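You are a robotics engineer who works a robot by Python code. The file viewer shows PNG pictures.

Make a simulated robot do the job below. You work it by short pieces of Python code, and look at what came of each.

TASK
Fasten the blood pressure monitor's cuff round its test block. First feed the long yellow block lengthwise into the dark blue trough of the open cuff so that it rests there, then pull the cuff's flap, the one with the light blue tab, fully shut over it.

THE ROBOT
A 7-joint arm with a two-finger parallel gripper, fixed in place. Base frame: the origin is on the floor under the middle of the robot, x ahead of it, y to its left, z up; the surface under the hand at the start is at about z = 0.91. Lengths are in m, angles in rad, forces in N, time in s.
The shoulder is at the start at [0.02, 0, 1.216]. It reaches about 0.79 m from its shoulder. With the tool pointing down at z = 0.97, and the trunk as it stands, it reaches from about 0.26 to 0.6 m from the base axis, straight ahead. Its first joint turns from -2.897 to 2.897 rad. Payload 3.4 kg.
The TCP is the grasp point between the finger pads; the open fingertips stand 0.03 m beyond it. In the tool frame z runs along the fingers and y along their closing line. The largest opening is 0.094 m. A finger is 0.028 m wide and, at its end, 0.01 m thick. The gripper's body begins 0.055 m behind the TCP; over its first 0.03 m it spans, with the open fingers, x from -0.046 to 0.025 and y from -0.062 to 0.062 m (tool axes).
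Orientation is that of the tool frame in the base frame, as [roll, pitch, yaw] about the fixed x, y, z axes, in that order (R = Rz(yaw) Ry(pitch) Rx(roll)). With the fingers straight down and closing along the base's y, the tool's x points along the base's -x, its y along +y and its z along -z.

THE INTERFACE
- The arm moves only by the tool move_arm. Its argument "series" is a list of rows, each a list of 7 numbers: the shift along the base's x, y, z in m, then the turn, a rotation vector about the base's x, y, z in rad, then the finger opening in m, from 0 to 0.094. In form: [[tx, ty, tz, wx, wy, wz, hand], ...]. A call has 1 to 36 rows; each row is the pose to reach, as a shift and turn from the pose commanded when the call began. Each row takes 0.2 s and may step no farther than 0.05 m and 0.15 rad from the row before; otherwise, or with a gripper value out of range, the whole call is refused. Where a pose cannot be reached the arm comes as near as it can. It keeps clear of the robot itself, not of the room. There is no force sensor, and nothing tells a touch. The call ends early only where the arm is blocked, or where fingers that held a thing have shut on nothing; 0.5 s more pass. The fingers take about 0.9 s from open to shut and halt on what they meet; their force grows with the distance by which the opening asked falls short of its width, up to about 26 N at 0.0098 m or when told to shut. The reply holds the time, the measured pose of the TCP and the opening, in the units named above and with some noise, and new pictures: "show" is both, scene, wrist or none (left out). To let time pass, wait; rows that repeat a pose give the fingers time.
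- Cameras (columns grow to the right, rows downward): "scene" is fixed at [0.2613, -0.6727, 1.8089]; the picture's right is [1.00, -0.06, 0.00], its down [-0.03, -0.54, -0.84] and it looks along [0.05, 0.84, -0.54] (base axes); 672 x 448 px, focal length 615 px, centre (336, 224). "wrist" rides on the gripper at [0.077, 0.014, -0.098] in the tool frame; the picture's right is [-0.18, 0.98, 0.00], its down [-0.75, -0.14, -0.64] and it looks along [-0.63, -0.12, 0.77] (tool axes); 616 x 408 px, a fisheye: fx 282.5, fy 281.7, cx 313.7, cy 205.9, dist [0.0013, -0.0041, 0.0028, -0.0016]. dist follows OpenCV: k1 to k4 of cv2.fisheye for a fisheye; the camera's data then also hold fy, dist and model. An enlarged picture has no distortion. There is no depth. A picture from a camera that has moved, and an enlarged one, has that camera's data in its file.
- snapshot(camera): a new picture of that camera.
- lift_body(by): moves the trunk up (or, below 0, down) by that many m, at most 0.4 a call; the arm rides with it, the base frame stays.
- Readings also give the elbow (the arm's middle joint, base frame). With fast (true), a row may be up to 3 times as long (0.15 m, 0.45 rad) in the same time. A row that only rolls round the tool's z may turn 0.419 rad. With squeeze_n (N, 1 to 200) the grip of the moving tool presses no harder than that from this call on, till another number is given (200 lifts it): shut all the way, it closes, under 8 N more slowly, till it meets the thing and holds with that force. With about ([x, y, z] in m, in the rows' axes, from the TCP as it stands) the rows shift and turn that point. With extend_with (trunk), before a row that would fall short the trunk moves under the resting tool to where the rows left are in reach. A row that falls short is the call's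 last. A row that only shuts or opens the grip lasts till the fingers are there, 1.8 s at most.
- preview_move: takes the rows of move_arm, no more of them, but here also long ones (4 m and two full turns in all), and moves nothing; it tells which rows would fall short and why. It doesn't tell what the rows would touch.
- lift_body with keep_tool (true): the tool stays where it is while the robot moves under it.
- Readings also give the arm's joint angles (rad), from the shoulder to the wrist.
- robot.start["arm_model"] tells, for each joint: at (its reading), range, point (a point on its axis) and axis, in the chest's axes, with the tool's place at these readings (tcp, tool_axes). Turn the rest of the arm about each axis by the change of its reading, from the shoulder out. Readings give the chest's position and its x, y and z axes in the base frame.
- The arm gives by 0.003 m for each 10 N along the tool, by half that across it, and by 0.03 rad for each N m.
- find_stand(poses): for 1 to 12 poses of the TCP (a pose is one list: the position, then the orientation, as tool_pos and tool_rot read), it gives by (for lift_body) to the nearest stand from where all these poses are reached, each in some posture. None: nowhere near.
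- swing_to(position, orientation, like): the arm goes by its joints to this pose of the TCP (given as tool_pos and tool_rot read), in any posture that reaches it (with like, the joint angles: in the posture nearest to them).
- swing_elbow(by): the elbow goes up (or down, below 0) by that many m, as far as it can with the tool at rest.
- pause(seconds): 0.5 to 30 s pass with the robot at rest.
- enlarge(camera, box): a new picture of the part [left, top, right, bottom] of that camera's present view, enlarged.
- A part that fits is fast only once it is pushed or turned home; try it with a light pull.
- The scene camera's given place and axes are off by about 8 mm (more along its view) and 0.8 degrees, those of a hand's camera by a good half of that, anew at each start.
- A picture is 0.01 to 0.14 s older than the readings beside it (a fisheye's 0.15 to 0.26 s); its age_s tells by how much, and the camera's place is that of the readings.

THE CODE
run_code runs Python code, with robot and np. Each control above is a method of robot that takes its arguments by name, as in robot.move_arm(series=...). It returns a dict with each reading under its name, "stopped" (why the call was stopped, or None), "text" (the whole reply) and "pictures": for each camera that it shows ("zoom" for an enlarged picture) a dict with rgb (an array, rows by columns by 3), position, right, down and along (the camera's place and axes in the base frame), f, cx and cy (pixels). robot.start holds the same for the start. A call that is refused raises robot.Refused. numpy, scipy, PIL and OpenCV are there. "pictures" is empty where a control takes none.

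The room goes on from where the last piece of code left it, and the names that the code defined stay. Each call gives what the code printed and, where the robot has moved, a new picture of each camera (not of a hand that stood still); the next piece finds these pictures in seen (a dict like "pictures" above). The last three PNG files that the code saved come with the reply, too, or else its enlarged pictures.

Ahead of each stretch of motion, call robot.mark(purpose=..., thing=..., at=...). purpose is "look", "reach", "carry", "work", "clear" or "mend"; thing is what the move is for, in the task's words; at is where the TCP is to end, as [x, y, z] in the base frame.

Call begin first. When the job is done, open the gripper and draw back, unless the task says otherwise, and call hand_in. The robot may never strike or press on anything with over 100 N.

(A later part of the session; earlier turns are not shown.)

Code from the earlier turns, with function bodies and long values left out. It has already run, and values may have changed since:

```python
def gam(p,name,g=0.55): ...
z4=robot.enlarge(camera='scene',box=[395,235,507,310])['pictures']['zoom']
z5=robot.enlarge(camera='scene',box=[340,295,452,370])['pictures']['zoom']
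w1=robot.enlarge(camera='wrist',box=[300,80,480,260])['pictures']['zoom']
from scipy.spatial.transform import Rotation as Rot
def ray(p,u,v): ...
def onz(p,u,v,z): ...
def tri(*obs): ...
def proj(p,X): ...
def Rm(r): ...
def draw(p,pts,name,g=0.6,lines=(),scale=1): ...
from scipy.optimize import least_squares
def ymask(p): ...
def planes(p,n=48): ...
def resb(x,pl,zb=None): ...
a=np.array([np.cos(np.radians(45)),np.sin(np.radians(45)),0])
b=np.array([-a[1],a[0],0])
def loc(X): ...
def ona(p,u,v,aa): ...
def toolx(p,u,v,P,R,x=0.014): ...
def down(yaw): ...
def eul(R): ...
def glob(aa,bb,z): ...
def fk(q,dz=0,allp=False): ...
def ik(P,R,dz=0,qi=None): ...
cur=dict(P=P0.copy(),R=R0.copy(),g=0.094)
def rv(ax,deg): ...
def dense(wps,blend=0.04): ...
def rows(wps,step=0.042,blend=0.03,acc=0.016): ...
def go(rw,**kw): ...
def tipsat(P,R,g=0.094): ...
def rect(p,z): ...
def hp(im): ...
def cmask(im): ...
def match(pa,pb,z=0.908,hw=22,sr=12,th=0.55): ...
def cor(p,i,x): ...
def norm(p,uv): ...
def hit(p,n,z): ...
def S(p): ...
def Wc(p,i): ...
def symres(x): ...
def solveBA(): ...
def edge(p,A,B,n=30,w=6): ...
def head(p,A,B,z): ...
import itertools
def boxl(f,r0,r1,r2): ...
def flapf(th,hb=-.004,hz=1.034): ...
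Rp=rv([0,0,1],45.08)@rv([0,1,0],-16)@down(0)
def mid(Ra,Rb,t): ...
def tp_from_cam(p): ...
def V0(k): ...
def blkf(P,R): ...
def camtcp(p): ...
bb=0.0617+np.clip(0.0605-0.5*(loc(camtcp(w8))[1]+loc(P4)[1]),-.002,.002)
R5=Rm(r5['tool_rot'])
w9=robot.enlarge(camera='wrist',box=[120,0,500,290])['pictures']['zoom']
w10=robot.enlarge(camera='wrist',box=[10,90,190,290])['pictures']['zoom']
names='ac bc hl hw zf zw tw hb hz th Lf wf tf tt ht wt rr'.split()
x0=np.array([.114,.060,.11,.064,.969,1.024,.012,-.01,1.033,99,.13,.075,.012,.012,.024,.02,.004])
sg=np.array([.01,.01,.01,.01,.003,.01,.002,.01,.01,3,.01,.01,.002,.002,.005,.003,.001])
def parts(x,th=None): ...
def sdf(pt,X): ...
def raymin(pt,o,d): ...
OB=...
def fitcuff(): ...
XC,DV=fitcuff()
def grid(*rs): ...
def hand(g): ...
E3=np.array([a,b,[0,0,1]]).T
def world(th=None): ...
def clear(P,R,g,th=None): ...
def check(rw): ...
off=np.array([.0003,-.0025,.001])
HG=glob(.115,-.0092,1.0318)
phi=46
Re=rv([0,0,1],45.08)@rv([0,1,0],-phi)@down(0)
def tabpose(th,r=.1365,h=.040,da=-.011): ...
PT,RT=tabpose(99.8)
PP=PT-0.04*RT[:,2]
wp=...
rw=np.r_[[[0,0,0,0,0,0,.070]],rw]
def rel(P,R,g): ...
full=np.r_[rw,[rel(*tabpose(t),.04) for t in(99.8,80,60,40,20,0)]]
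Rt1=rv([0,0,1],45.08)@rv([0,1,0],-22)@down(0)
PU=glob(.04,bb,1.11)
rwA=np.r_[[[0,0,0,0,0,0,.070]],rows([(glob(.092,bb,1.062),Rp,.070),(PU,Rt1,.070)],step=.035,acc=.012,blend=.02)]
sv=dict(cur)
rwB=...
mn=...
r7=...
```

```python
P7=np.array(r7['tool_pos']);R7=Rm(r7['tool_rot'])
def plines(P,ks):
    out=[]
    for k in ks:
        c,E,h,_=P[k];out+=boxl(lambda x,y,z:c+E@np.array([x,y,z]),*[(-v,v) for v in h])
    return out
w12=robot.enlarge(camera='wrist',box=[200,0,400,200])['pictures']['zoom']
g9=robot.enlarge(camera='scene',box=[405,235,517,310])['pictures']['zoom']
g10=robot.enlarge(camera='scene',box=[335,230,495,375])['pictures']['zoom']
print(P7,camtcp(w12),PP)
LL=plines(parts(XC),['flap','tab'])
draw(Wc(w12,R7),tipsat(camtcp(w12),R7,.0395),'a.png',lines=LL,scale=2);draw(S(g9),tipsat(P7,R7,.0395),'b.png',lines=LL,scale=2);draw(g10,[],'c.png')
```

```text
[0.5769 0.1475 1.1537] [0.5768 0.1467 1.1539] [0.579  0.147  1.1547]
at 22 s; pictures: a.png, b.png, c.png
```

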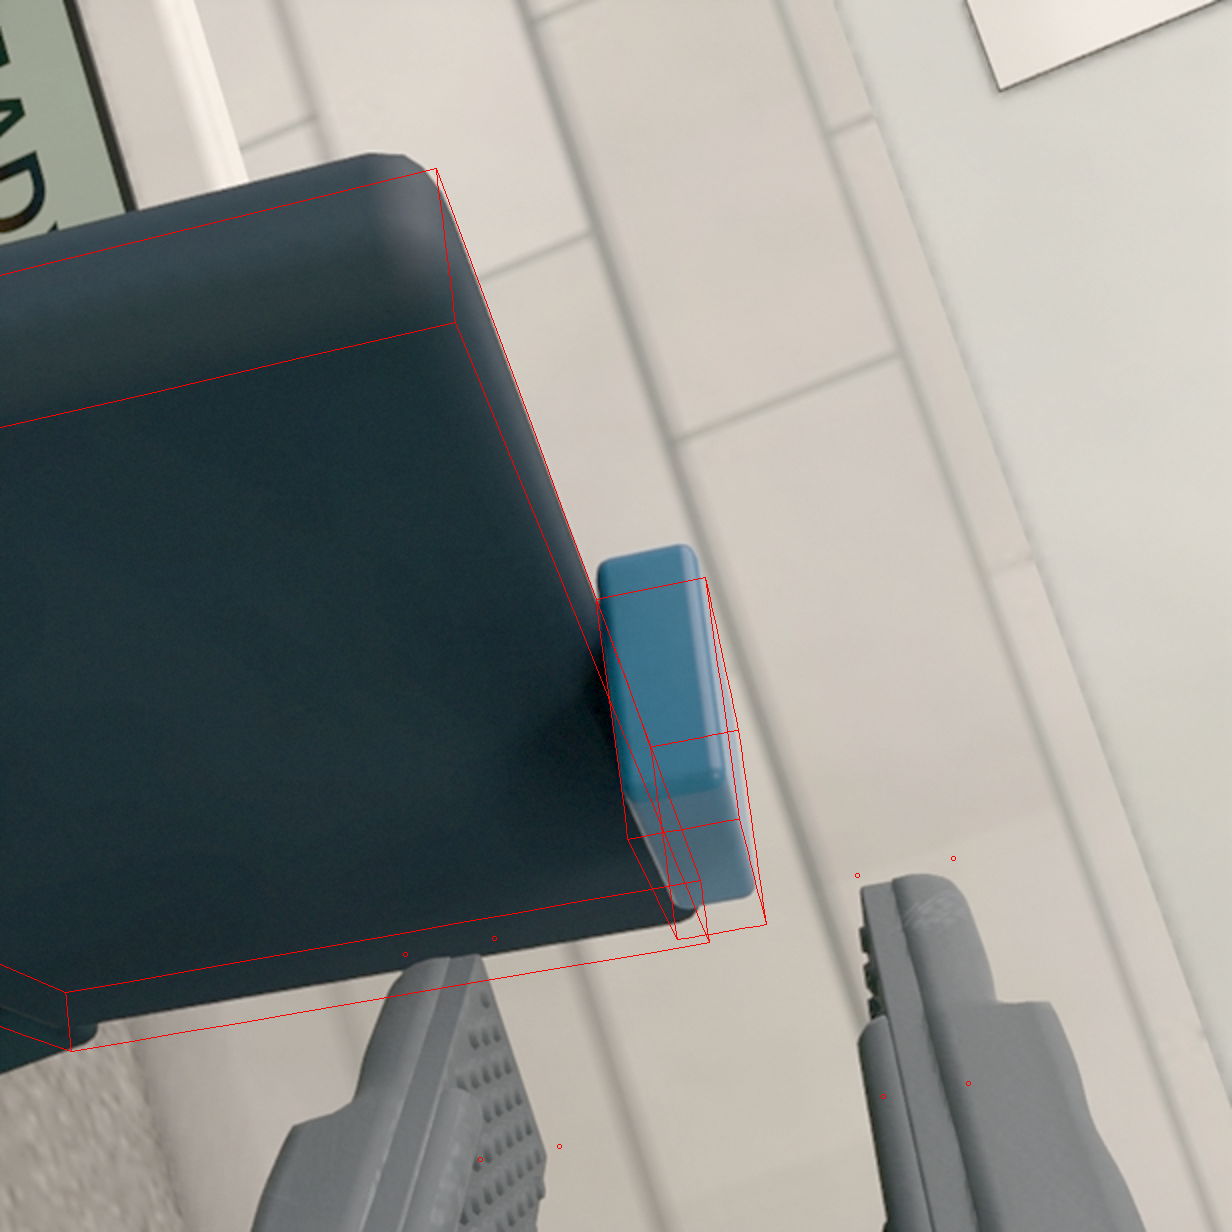

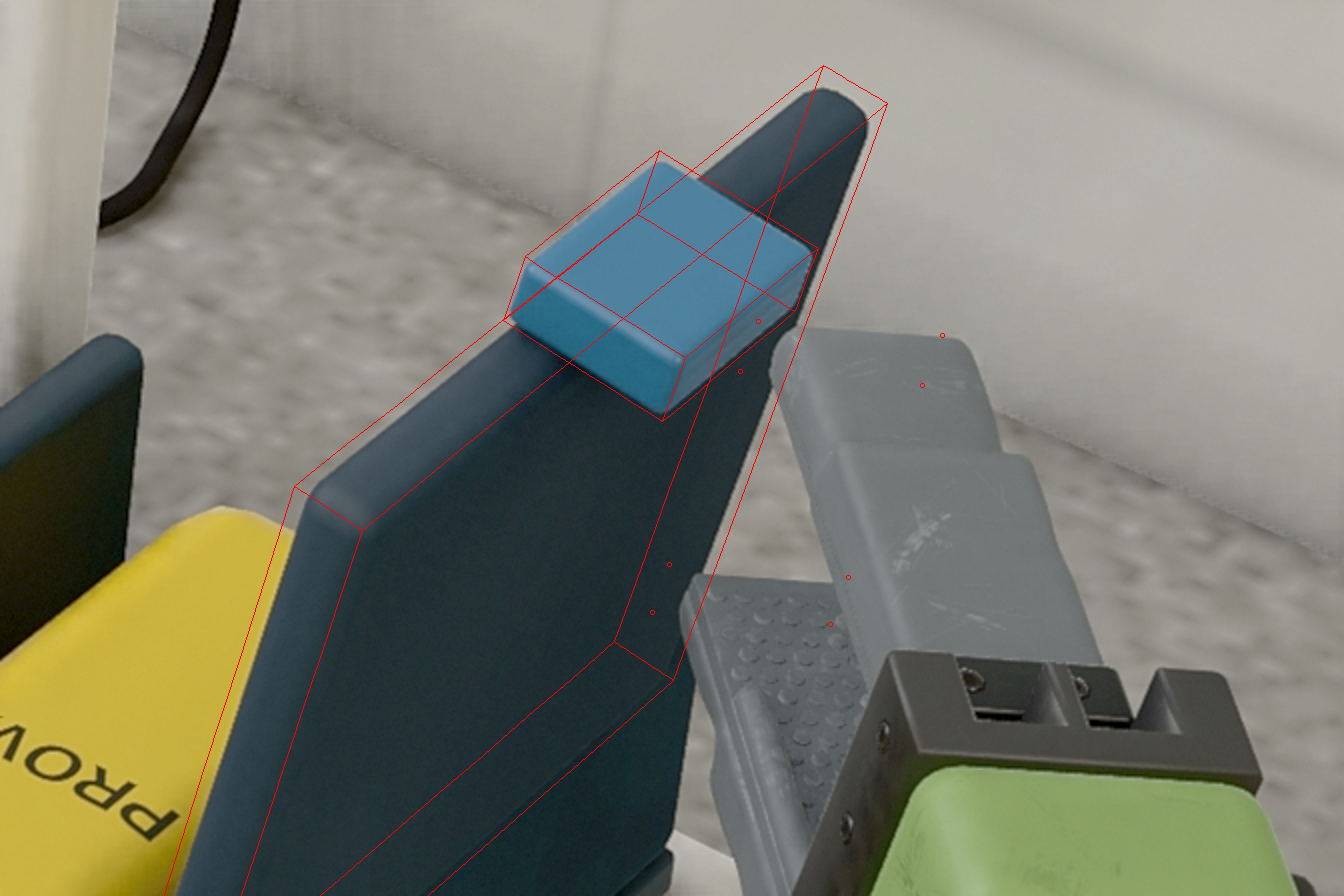

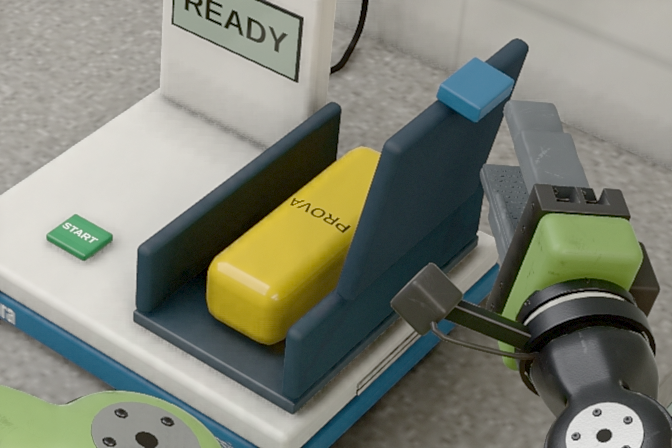

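```python
corr0=0.004*b-0.002*a+np.array([.0018,.002,-.0003])
robot.mark(purpose='reach',thing="light blue tab of the cuff's flap",at=(PT+corr0).tolist())
r8=go(rows([(PT+corr0,RT,.03)],step=.02,acc=.009))
P8=np.array(r8['tool_pos']);R8=Rm(r8['tool_rot'])
w13=robot.enlarge(camera='wrist',box=[220,50,390,220])['pictures']['zoom']
g11=robot.enlarge(camera='scene',box=[405,225,517,300])['pictures']['zoom']
draw(w13,[],'a.png',g=.5,scale=2);draw(g11,[],'b.png',g=.5,scale=2)
```

```text
clock: 23.2
tool_pos: [0.5751, 0.1897, 1.1589]
tool_rot: [1.45, -0.121, 3.134]
opening: 0.0317
joint angles: [0.3, 1.751, 1.325, 0.606, -0.822, 1.15, 0.648]
elbow: [0.3304, -0.0611, 1.1474]
joints allow a turn about the tool's z of: [3.84, -3.84]
trunk travel left (down, up): [-0.335, 0.051]
chest position: [0.002, 0.0011, 1.2143]
chest axes: [[1.0, 0.0, -0.0022], [0.0, 1.0, -0.0007], [0.0022, 0.0007, 1.0]]
stopped None err [-0.0024 -0.0004 -0.0003] [ 0.0004 -0.0008  0.0026]
at 23 s; pictures: scene, wrist, a.png, b.png
```

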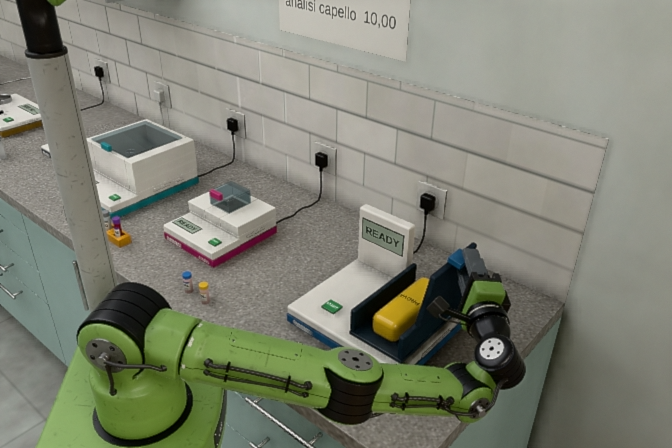

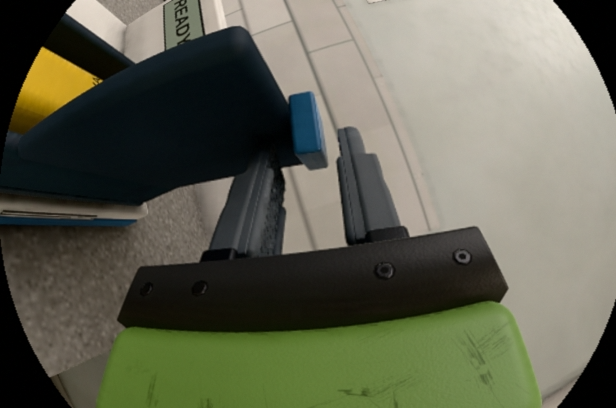

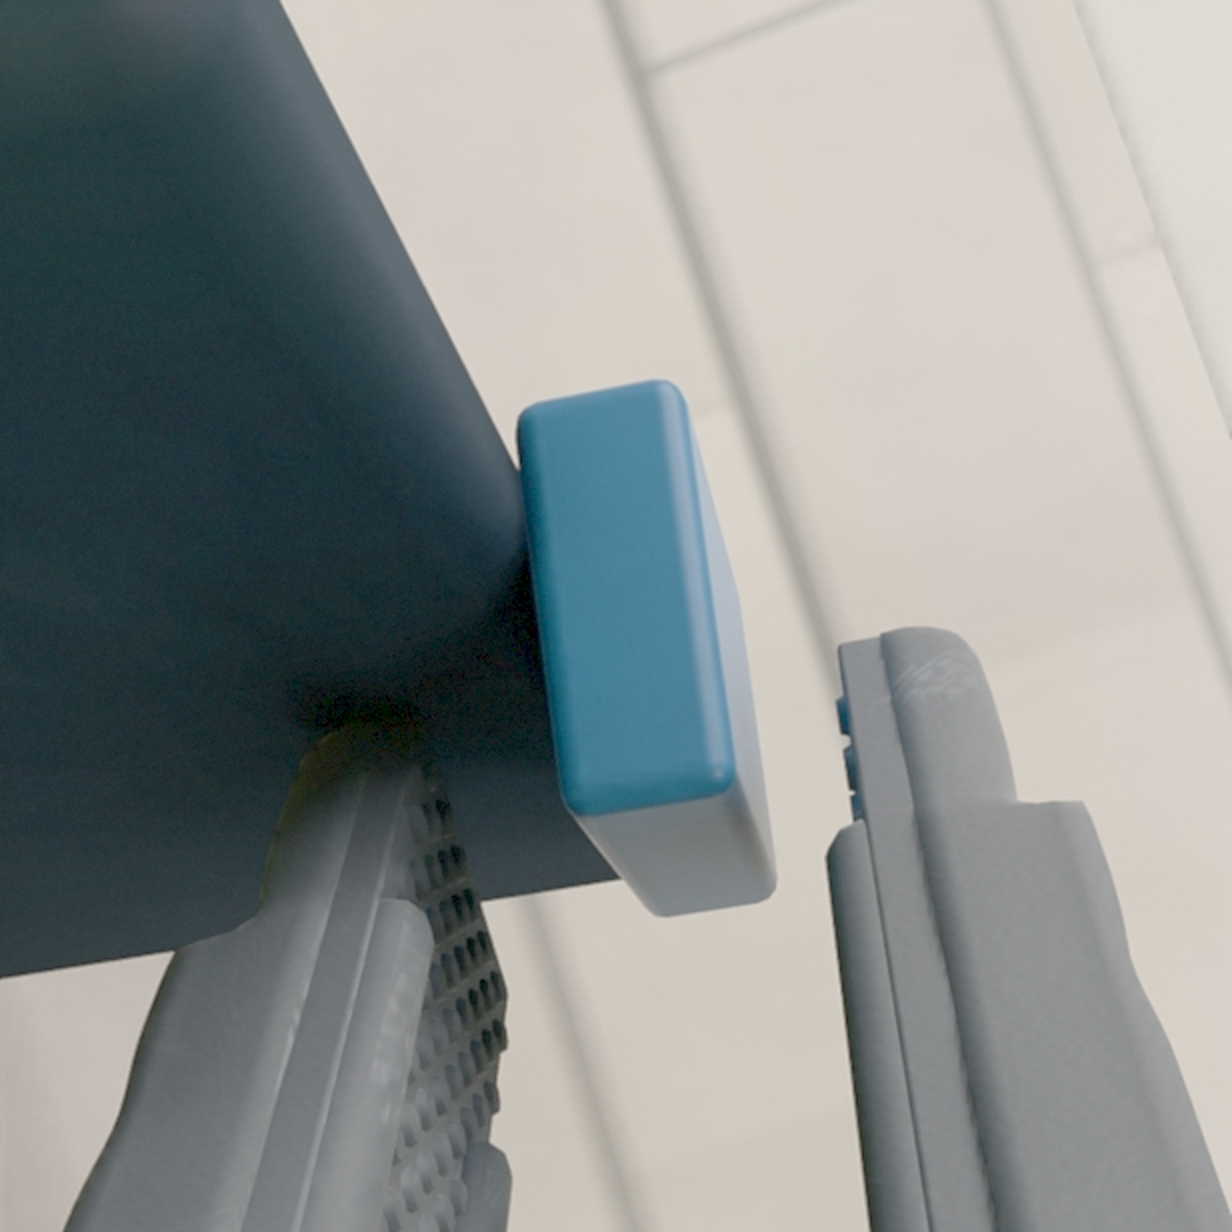

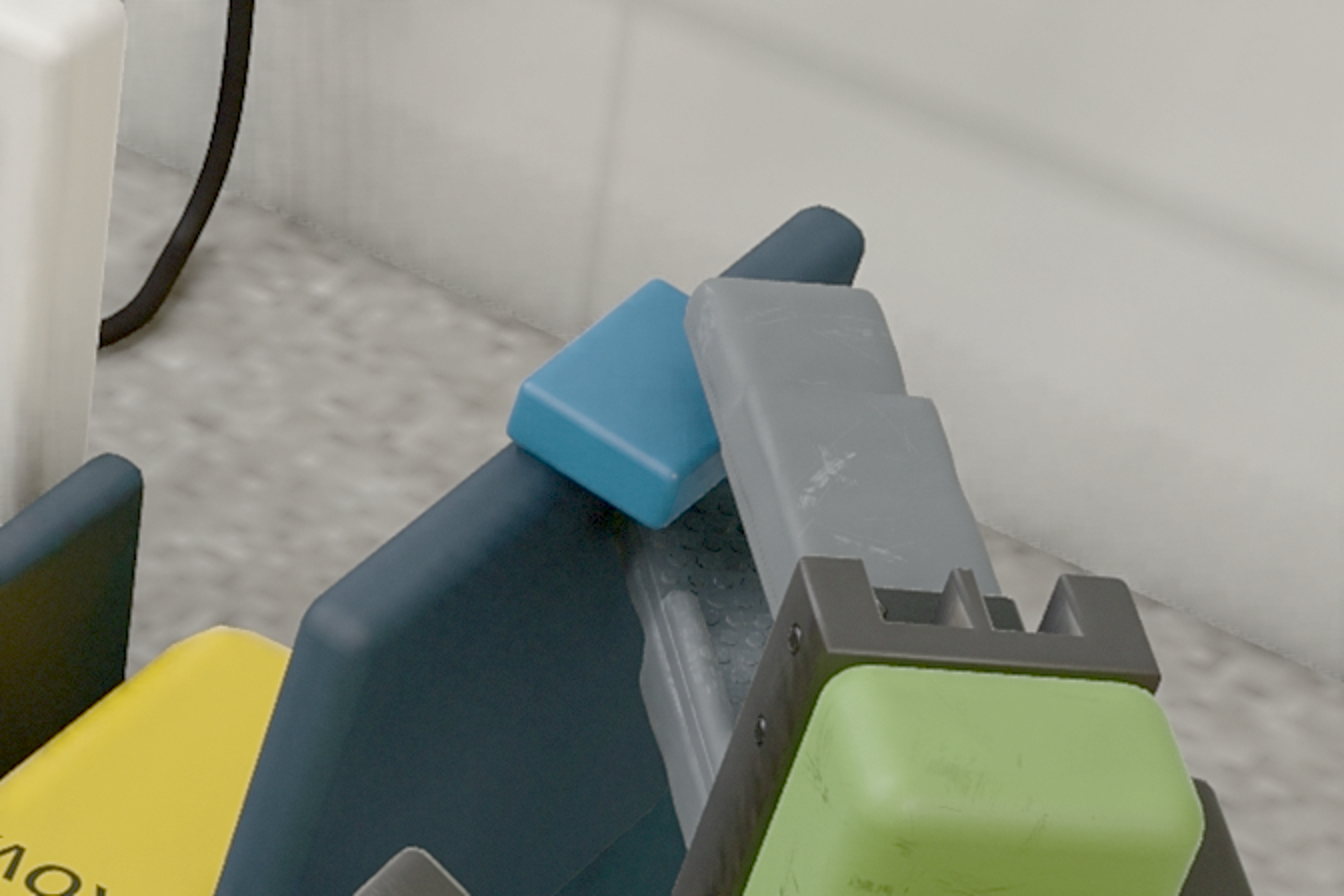

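```python
c13=Wc(w13,R8);Pc8=camtcp(w13);_,Rc8=tp_from_cam(w13)
F=rv(a,99.5)@E3
for uv in[(520,408),(683,377),(568,815),(738,790)]:
    X=ona(c13,uv[0]/2,uv[1]/2,.094);print((X-Pc8)@F,(X-HG)@F)
for uv in[(655,918),(778,898)]:
    X=ona(c13,uv[0]/2,uv[1]/2,.133);print((X-Pc8)@F,(X-HG)@F)
for uv in[(840,645),(424,740),(1084,802),(176,952),(826,860),(432,925)]:print(toolx(c13,uv[0]/2,uv[1]/2,Pc8,Rc8))
print((Pc8-HG)@F,(P8-HG)@F,(cur['P']-HG)@F)
```

```text
[-0.0078 -0.0033 -0.043 ] [-0.021   0.1315 -0.0077]
[-0.0078  0.008  -0.0429] [-0.021   0.1428 -0.0076]
[-0.0078 -0.0038 -0.0146] [-0.021   0.131   0.0207]
[-0.0078  0.0078 -0.0143] [-0.021   0.1426  0.021 ]
[ 0.0312 -0.0034 -0.0147] [0.018  0.1314 0.0206]
[ 0.0312  0.0077 -0.0147] [0.018  0.1425 0.0206]
[0.014  0.0159 0.027 ]
[ 0.014  -0.0164  0.0231]
[ 0.014   0.0294 -0.0013]
[ 0.014  -0.0308 -0.0017]
[ 0.014   0.0129 -0.0032]
[ 0.014  -0.0129 -0.0035]
[-0.0132  0.1348  0.0353] [-0.0123  0.1348  0.0354] [-0.0103  0.1353  0.0367]
at 23 s; pictures: none, as the robot has not moved
```

```python
def arc(th):
    t=np.clip(1-th/99.5,0,1);return tabpose(th,r=.1375+.0007*t,h=.0367+.0005*t,da=-.0103)
rw=[rel(*arc(99.5),0.0),rel(*arc(99.5),0.0)]+[rel(*arc(t),0) for t in(97.5,94,89,83,77,71,65,59,53,47,41,35,29,24,20,18)]
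t=robot.preview_move(series=np.array(rw).tolist())['text'];print(t)
for th in(80,60,40,20,0):print(th,clear(*arc(th),.012,th))
if 'every row' in t:
    robot.mark(purpose='reach',thing="light blue tab of the cuff's flap",at=arc(99.5)[0].tolist())
    r9=go(rw[:2],squeeze_n=18)
    if .007<r9['opening']<.017:
        robot.mark(purpose='work',thing="the cuff's flap",at=arc(0)[0].tolist())
        r10=go([rel(*arc(t),0) for t in(97.5,94,89,83,77,71,65,59,53,47,41,35,29,24,20,18)])
        w14=robot.enlarge(camera='wrist',box=[220,50,390,220])['pictures']['zoom']
        g12=robot.enlarge(camera='scene',box=[335,230,495,375])['pictures']['zoom']
        draw(w14,[],'a.png',g=.5,scale=2);draw(g12,[],'b.png',g=.5,scale=2)
```

```text
every row is in reach
80 {'f': (-0.0015, 'tab'), 'body': (0.0509, 'flap'), 'cam': (0.0645, 'flap')}
60 {'f': (-0.0017, 'tab'), 'body': (0.051, 'flap'), 'cam': (0.0646, 'flap')}
40 {'f': (-0.0018, 'tab'), 'body': (0.0511, 'flap'), 'cam': (0.0647, 'flap')}
20 {'f': (-0.002, 'tab'), 'body': (0.0512, 'flap'), 'cam': (0.0648, 'flap')}
0 {'f': (-0.0021, 'tab'), 'body': (0.0513, 'flap'), 'cam': (0.0495, 'L')}
clock: 24.7
tool_pos: [0.5759, 0.1901, 1.161]
tool_rot: [1.449, -0.124, 3.13]
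opening: 0.0116
joint angles: [0.298, 1.749, 1.333, 0.599, -0.812, 1.154, 0.648]
elbow: [0.3303, -0.0605, 1.1496]
joints allow a turn about the tool's z of: [3.84, -3.84]
trunk travel left (down, up): [-0.335, 0.051]
chest position: [0.0015, 0.0005, 1.2149]
chest axes: [[1.0, 0.0, -0.0017], [0.0, 1.0, -0.0007], [0.0017, 0.0007, 1.0]]
stopped None err [-0.0019  0.0002 -0.0004] [ 0.0051  0.0059 -0.0015]
clock: 28.3
tool_pos: [0.4485, 0.3164, 1.1114]
tool_rot: [2.706, 0.761, -2.668]
opening: 0.0116
joint angles: [-0.255, 0.709, 0.204, 1.888, -0.386, -0.133, -0.201]
elbow: [0.2462, 0.0663, 1.4399]
joints allow a turn about the tool's z of: [3.316, -2.967]
trunk travel left (down, up): [-0.335, 0.051]
chest position: [-0.0004, 0.0017, 1.2143]
chest axes: [[1.0, -0.0001, -0.0002], [0.0001, 1.0, -0.0014], [0.0002, 0.0014, 1.0]]
stopped None err [-0.0029  0.0001  0.0016] [ 0.0019 -0.0071 -0.0048]
at 28 s; pictures: scene, wrist, a.png, b.png
```

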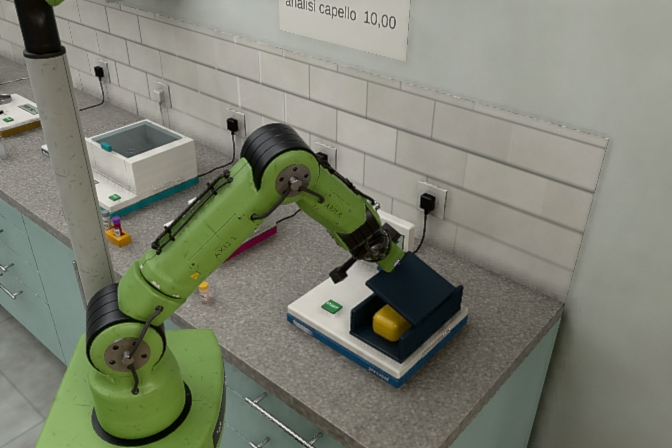

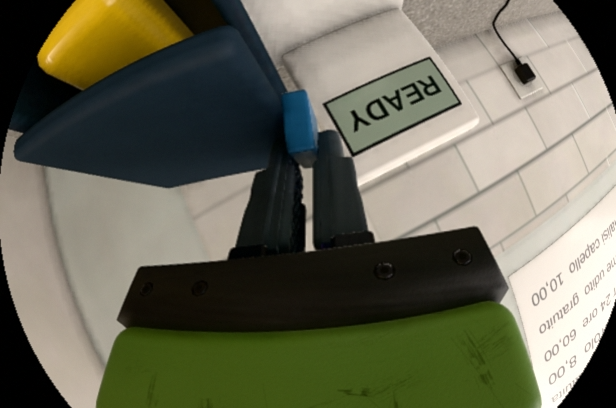

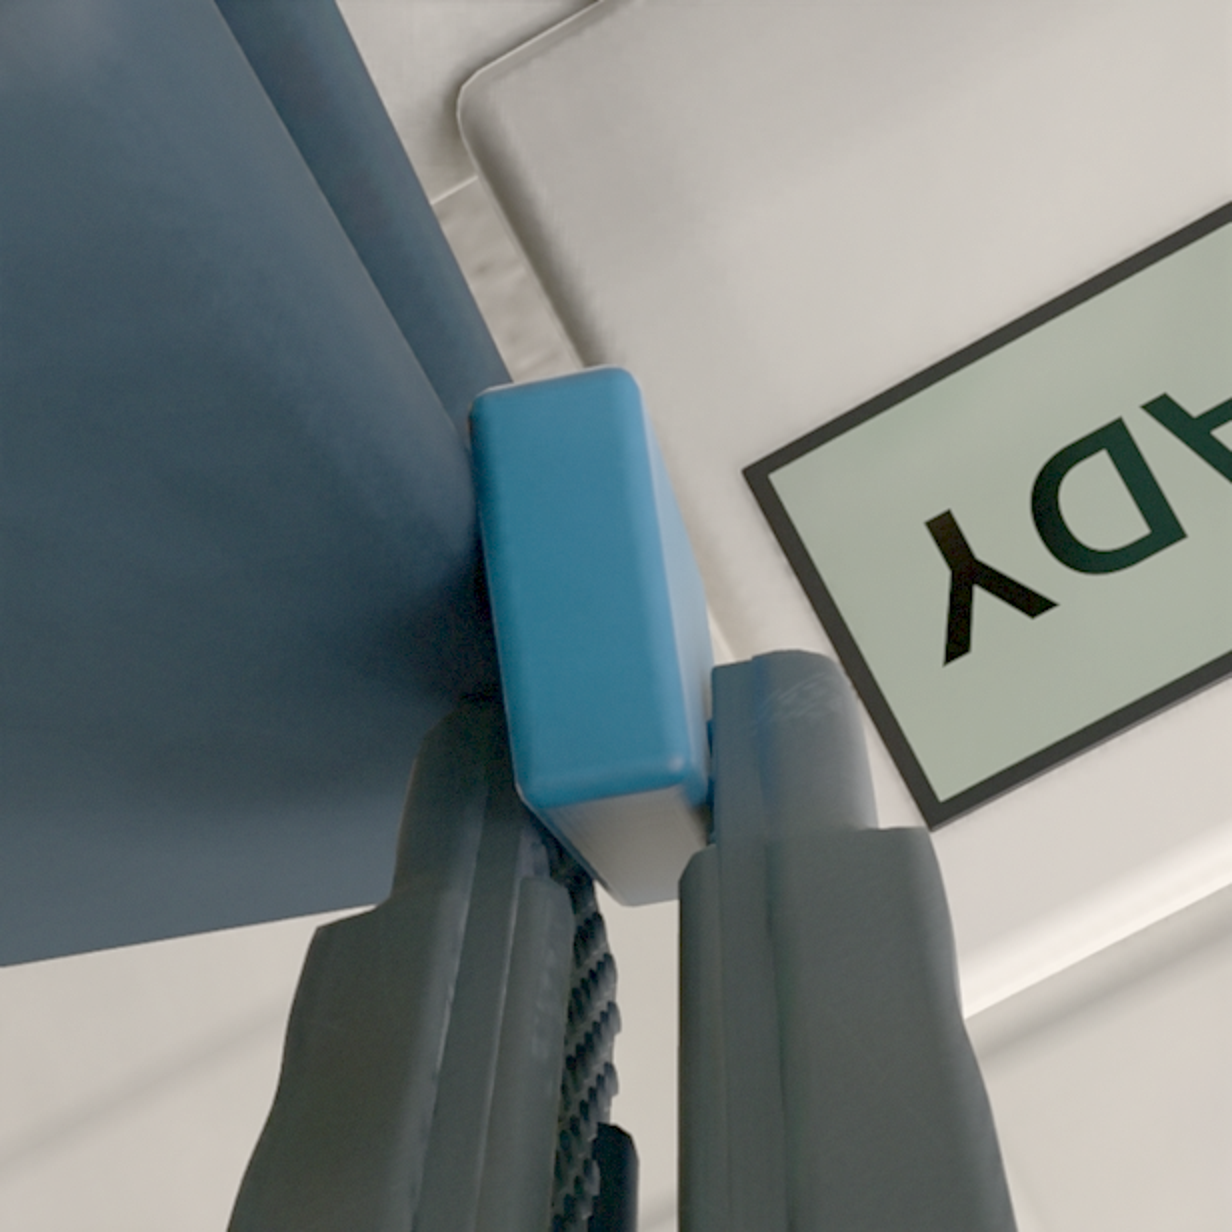

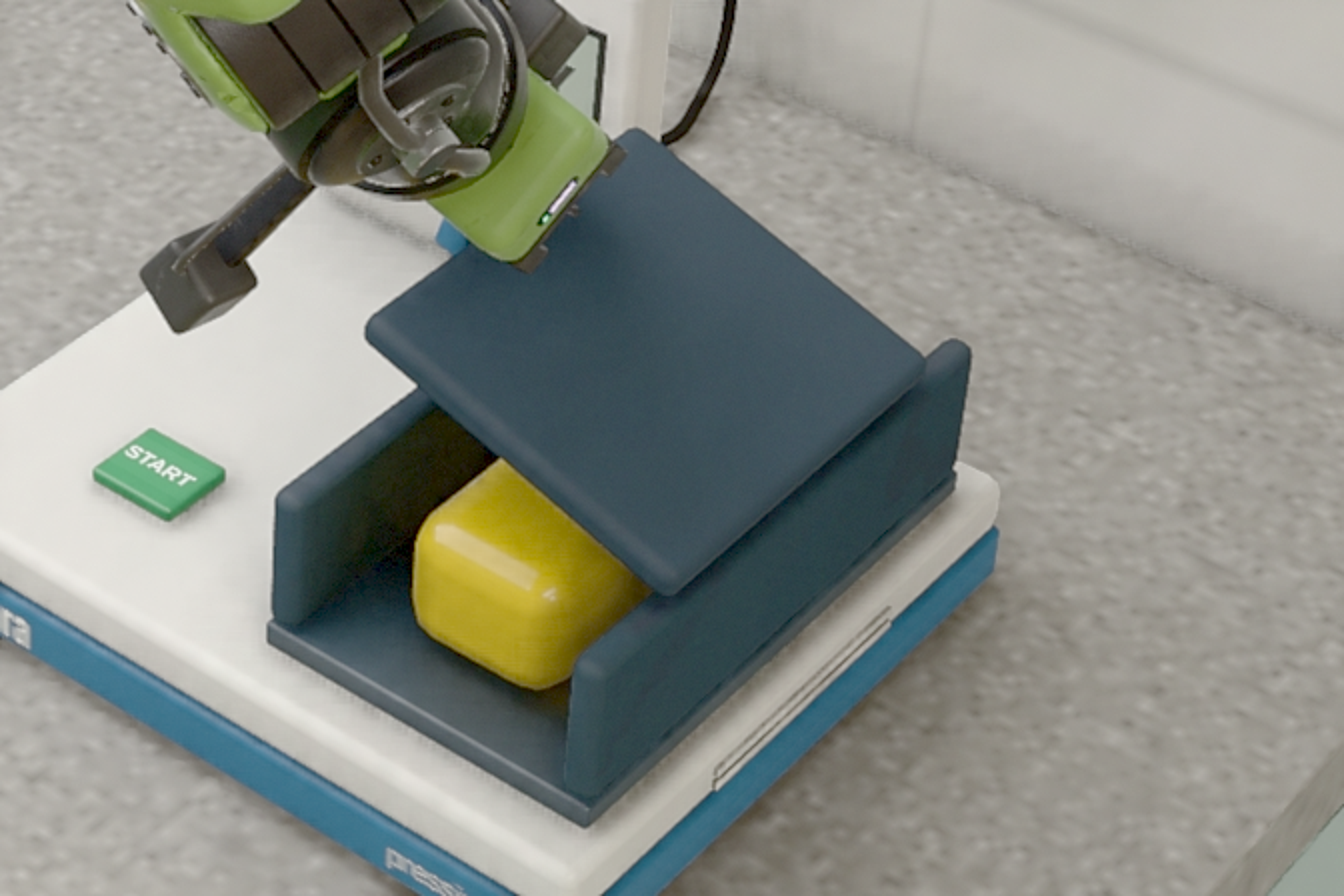

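```python
def flapang(p,uv,t0):
    d=norm(p,np.array(uv)/2)@np.array([p['right'],p['down'],p['along']])
    def res(y):
        x=XC.copy();x[7]+=y[1]*.001;x[8]+=y[2]*.001
        return np.r_[raymin(parts(x,y[0])['flap'],p['position'],d)/.0003,y[1:]/1.5]
    f=least_squares(res,[t0,0,0],jac=lambda y:np.stack([(res(y+e)-res(y-e))/.1 for e in np.eye(3)*.05],1));return f.x,np.std(f.fun)
fa=flapang(S(g12),[(380,309),(460,254),(380,354),(650,584),(670,146),(915,350),(925,368),(620,134),(670,596)],18);print(fa)
if abs(fa[0][0]-18)<2.5:
    robot.mark(purpose='work',thing="the cuff's flap",at=arc(0)[0].tolist())
    r11=go([rel(*arc(t),0) for t in(16,12.5,9,6,3.5,1.5,0,-1,-1.8)])
    w15=robot.enlarge(camera='wrist',box=[150,0,390,200])['pictures']['zoom']
    g13=robot.enlarge(camera='scene',box=[335,230,495,375])['pictures']['zoom']
    draw(w15,[],'a.png',g=.5,scale=2);draw(g13,[],'b.png',g=.5,scale=2)
```

```text
(array([18.1172,  3.9601, -0.0888]), np.float64(2.139471404473822))
clock: 30.4
tool_pos: [0.4347, 0.3301, 1.0725]
tool_rot: [-3.111, 0.818, -2.331]
opening: 0.0123
joint angles: [-0.51, 0.742, 0.155, 1.974, -0.037, -0.374, -0.216]
elbow: [0.2286, 0.123, 1.4293]
joints allow a turn about the tool's z of: [3.316, -2.793]
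trunk travel left (down, up): [-0.335, 0.051]
chest position: [-0.0001, 0.0021, 1.2143]
chest axes: [[1.0, 0.0, 0.0004], [0.0, 1.0, -0.0012], [-0.0004, 0.0012, 1.0]]
stopped None err [-0.0029  0.0001  0.0079] [ 0.0183 -0.0034  0.0019]
at 30 s; pictures: scene, wrist, a.png, b.png
```

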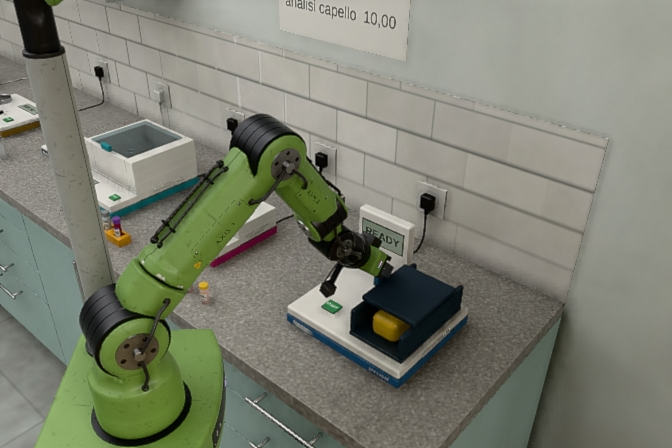

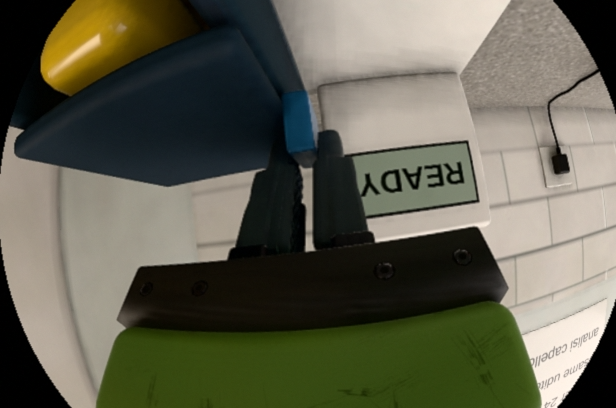

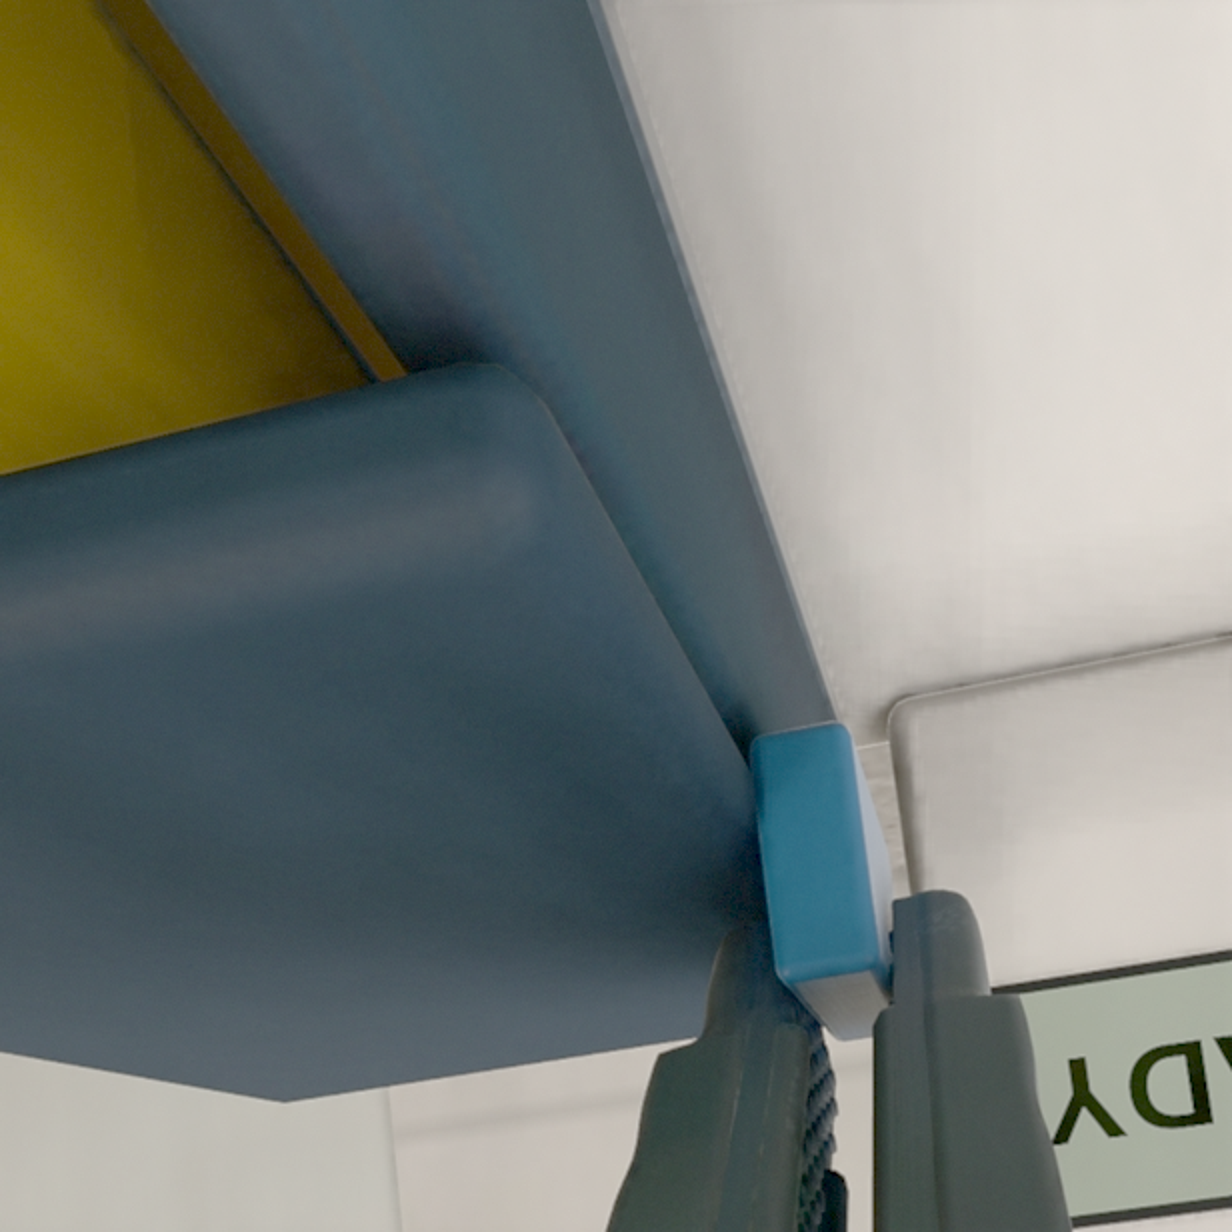

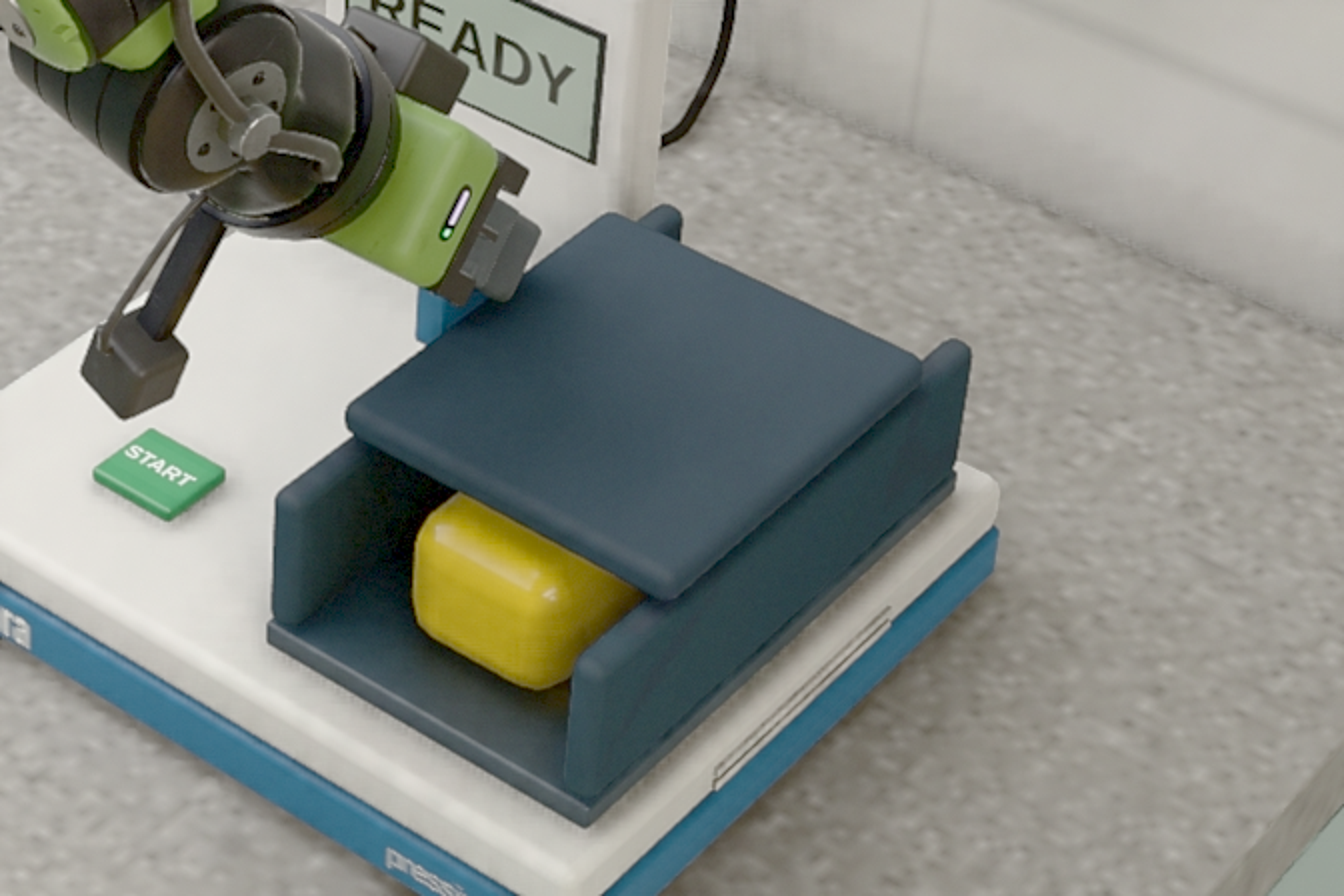

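```python
def edgeang(p,A,B,aa):
    X=np.array([loc(ona(p,*uv,aa)) for uv in edge(p,np.array(A)/2,np.array(B)/2,w=4)]);return np.degrees(np.arctan(np.polyfit(X[:,1],X[:,2],1)[0]))
print('was',edgeang(S(g12),(690,163),(905,342),.19),'now',edgeang(S(g13),(700,248),(905,348),.19),edgeang(S(g13),(470,497),(630,586),.04))
print(flapang(S(g13),[(360,397),(420,350),(540,262),(600,216),(700,248),(905,348),(470,497),(630,586),(346,416)],0))
```

```text
was 17.61687052299939 now -0.21918553235424149 -0.2022384878362608
(array([ 0.8304,  3.2682, -0.7348]), np.float64(0.956561200223456))
at 30 s; pictures: none, as the robot has not moved
```

```python
Pe,Re0=arc(0)
PE=Pe-0.10*Re0[:,2]+np.array([0,0,.07])
robot.mark(purpose='clear',thing="the cuff's flap",at=PE.tolist())
rw=[rel(Pe,Re0,0.0),rel(Pe,Re0,0.035)]+[rel(Pe+(PE-Pe)*t,Re0,.035+.059*t) for t in(.07,.21,.42,.64,.82,.94,1)]
r12=go(rw)
g14=robot.enlarge(camera='scene',box=[335,230,495,375])['pictures']['zoom']
w16=robot.enlarge(camera='wrist',box=[130,0,430,200])['pictures']['zoom']
print('flap angle',edgeang(S(g14),(700,248),(905,348),.19),edgeang(S(g14),(470,497),(630,586),.04))
draw(w16,[],'a.png',g=.6);draw(g14,[],'b.png',g=.5,scale=2)
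```

```text
clock: 33.9
tool_pos: [0.3876, 0.2761, 1.2091]
tool_rot: [3.141, 0.804, -2.357]
opening: 0.0939
joint angles: [-0.403, 0.255, 0.166, 2.15, -0.129, -0.051, -0.19]
elbow: [0.123, 0.0509, 1.518]
joints allow a turn about the tool's z of: [3.142, -2.793]
trunk travel left (down, up): [-0.335, 0.051]
chest position: [0.0023, 0.0006, 1.2152]
chest axes: [[1.0, 0.0, -0.0011], [0.0, 1.0, -0.0013], [0.0011, 0.0013, 1.0]]
stopped None err [-0.     -0.0022  0.0006] [ 0.0011 -0.0005 -0.0018]
flap angle -0.21144220497611907 -0.1971074805529136
at 34 s; pictures: scene, wrist, a.png, b.png
```

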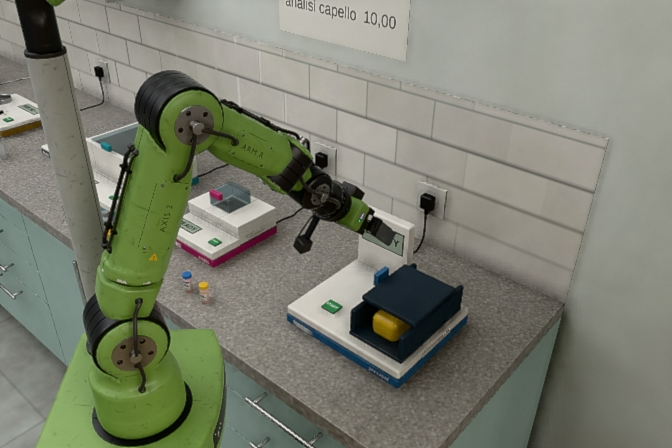

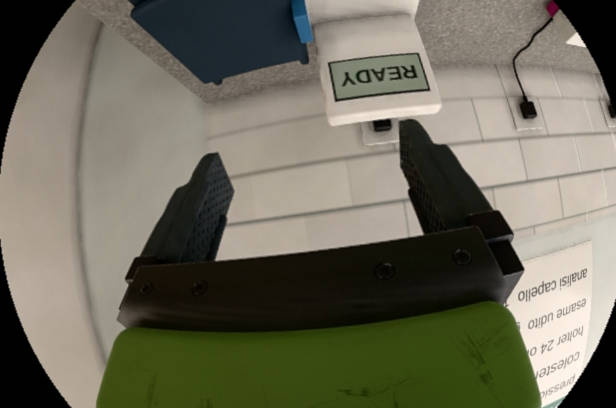

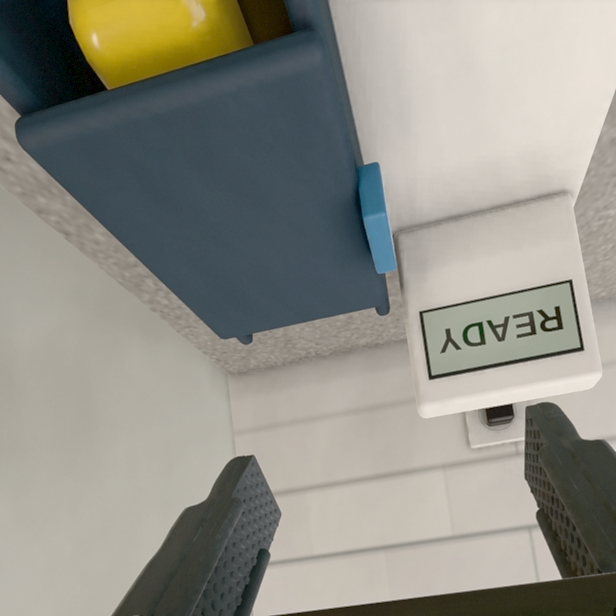

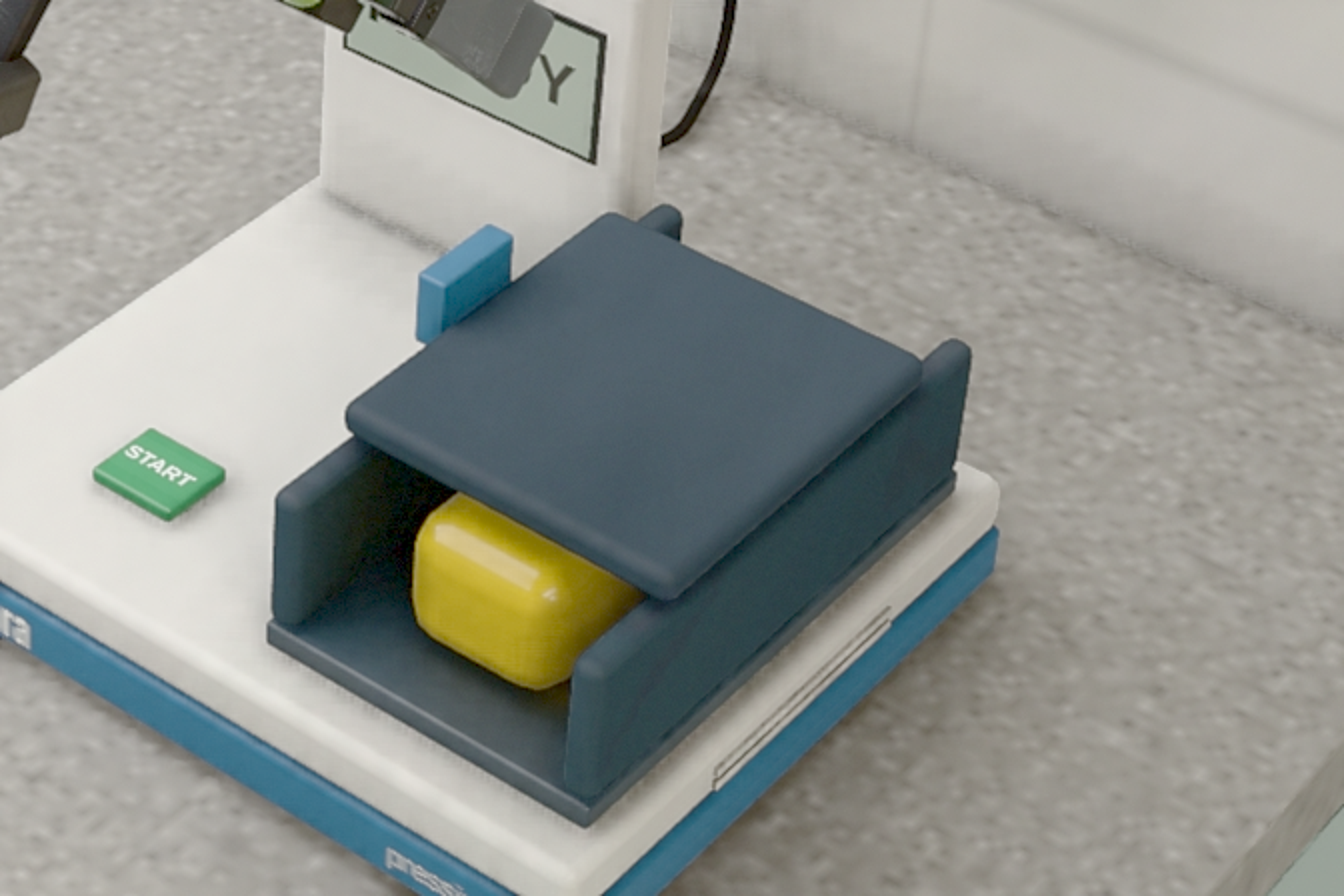

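Request:
hand_in()

```text
Handed in.
```

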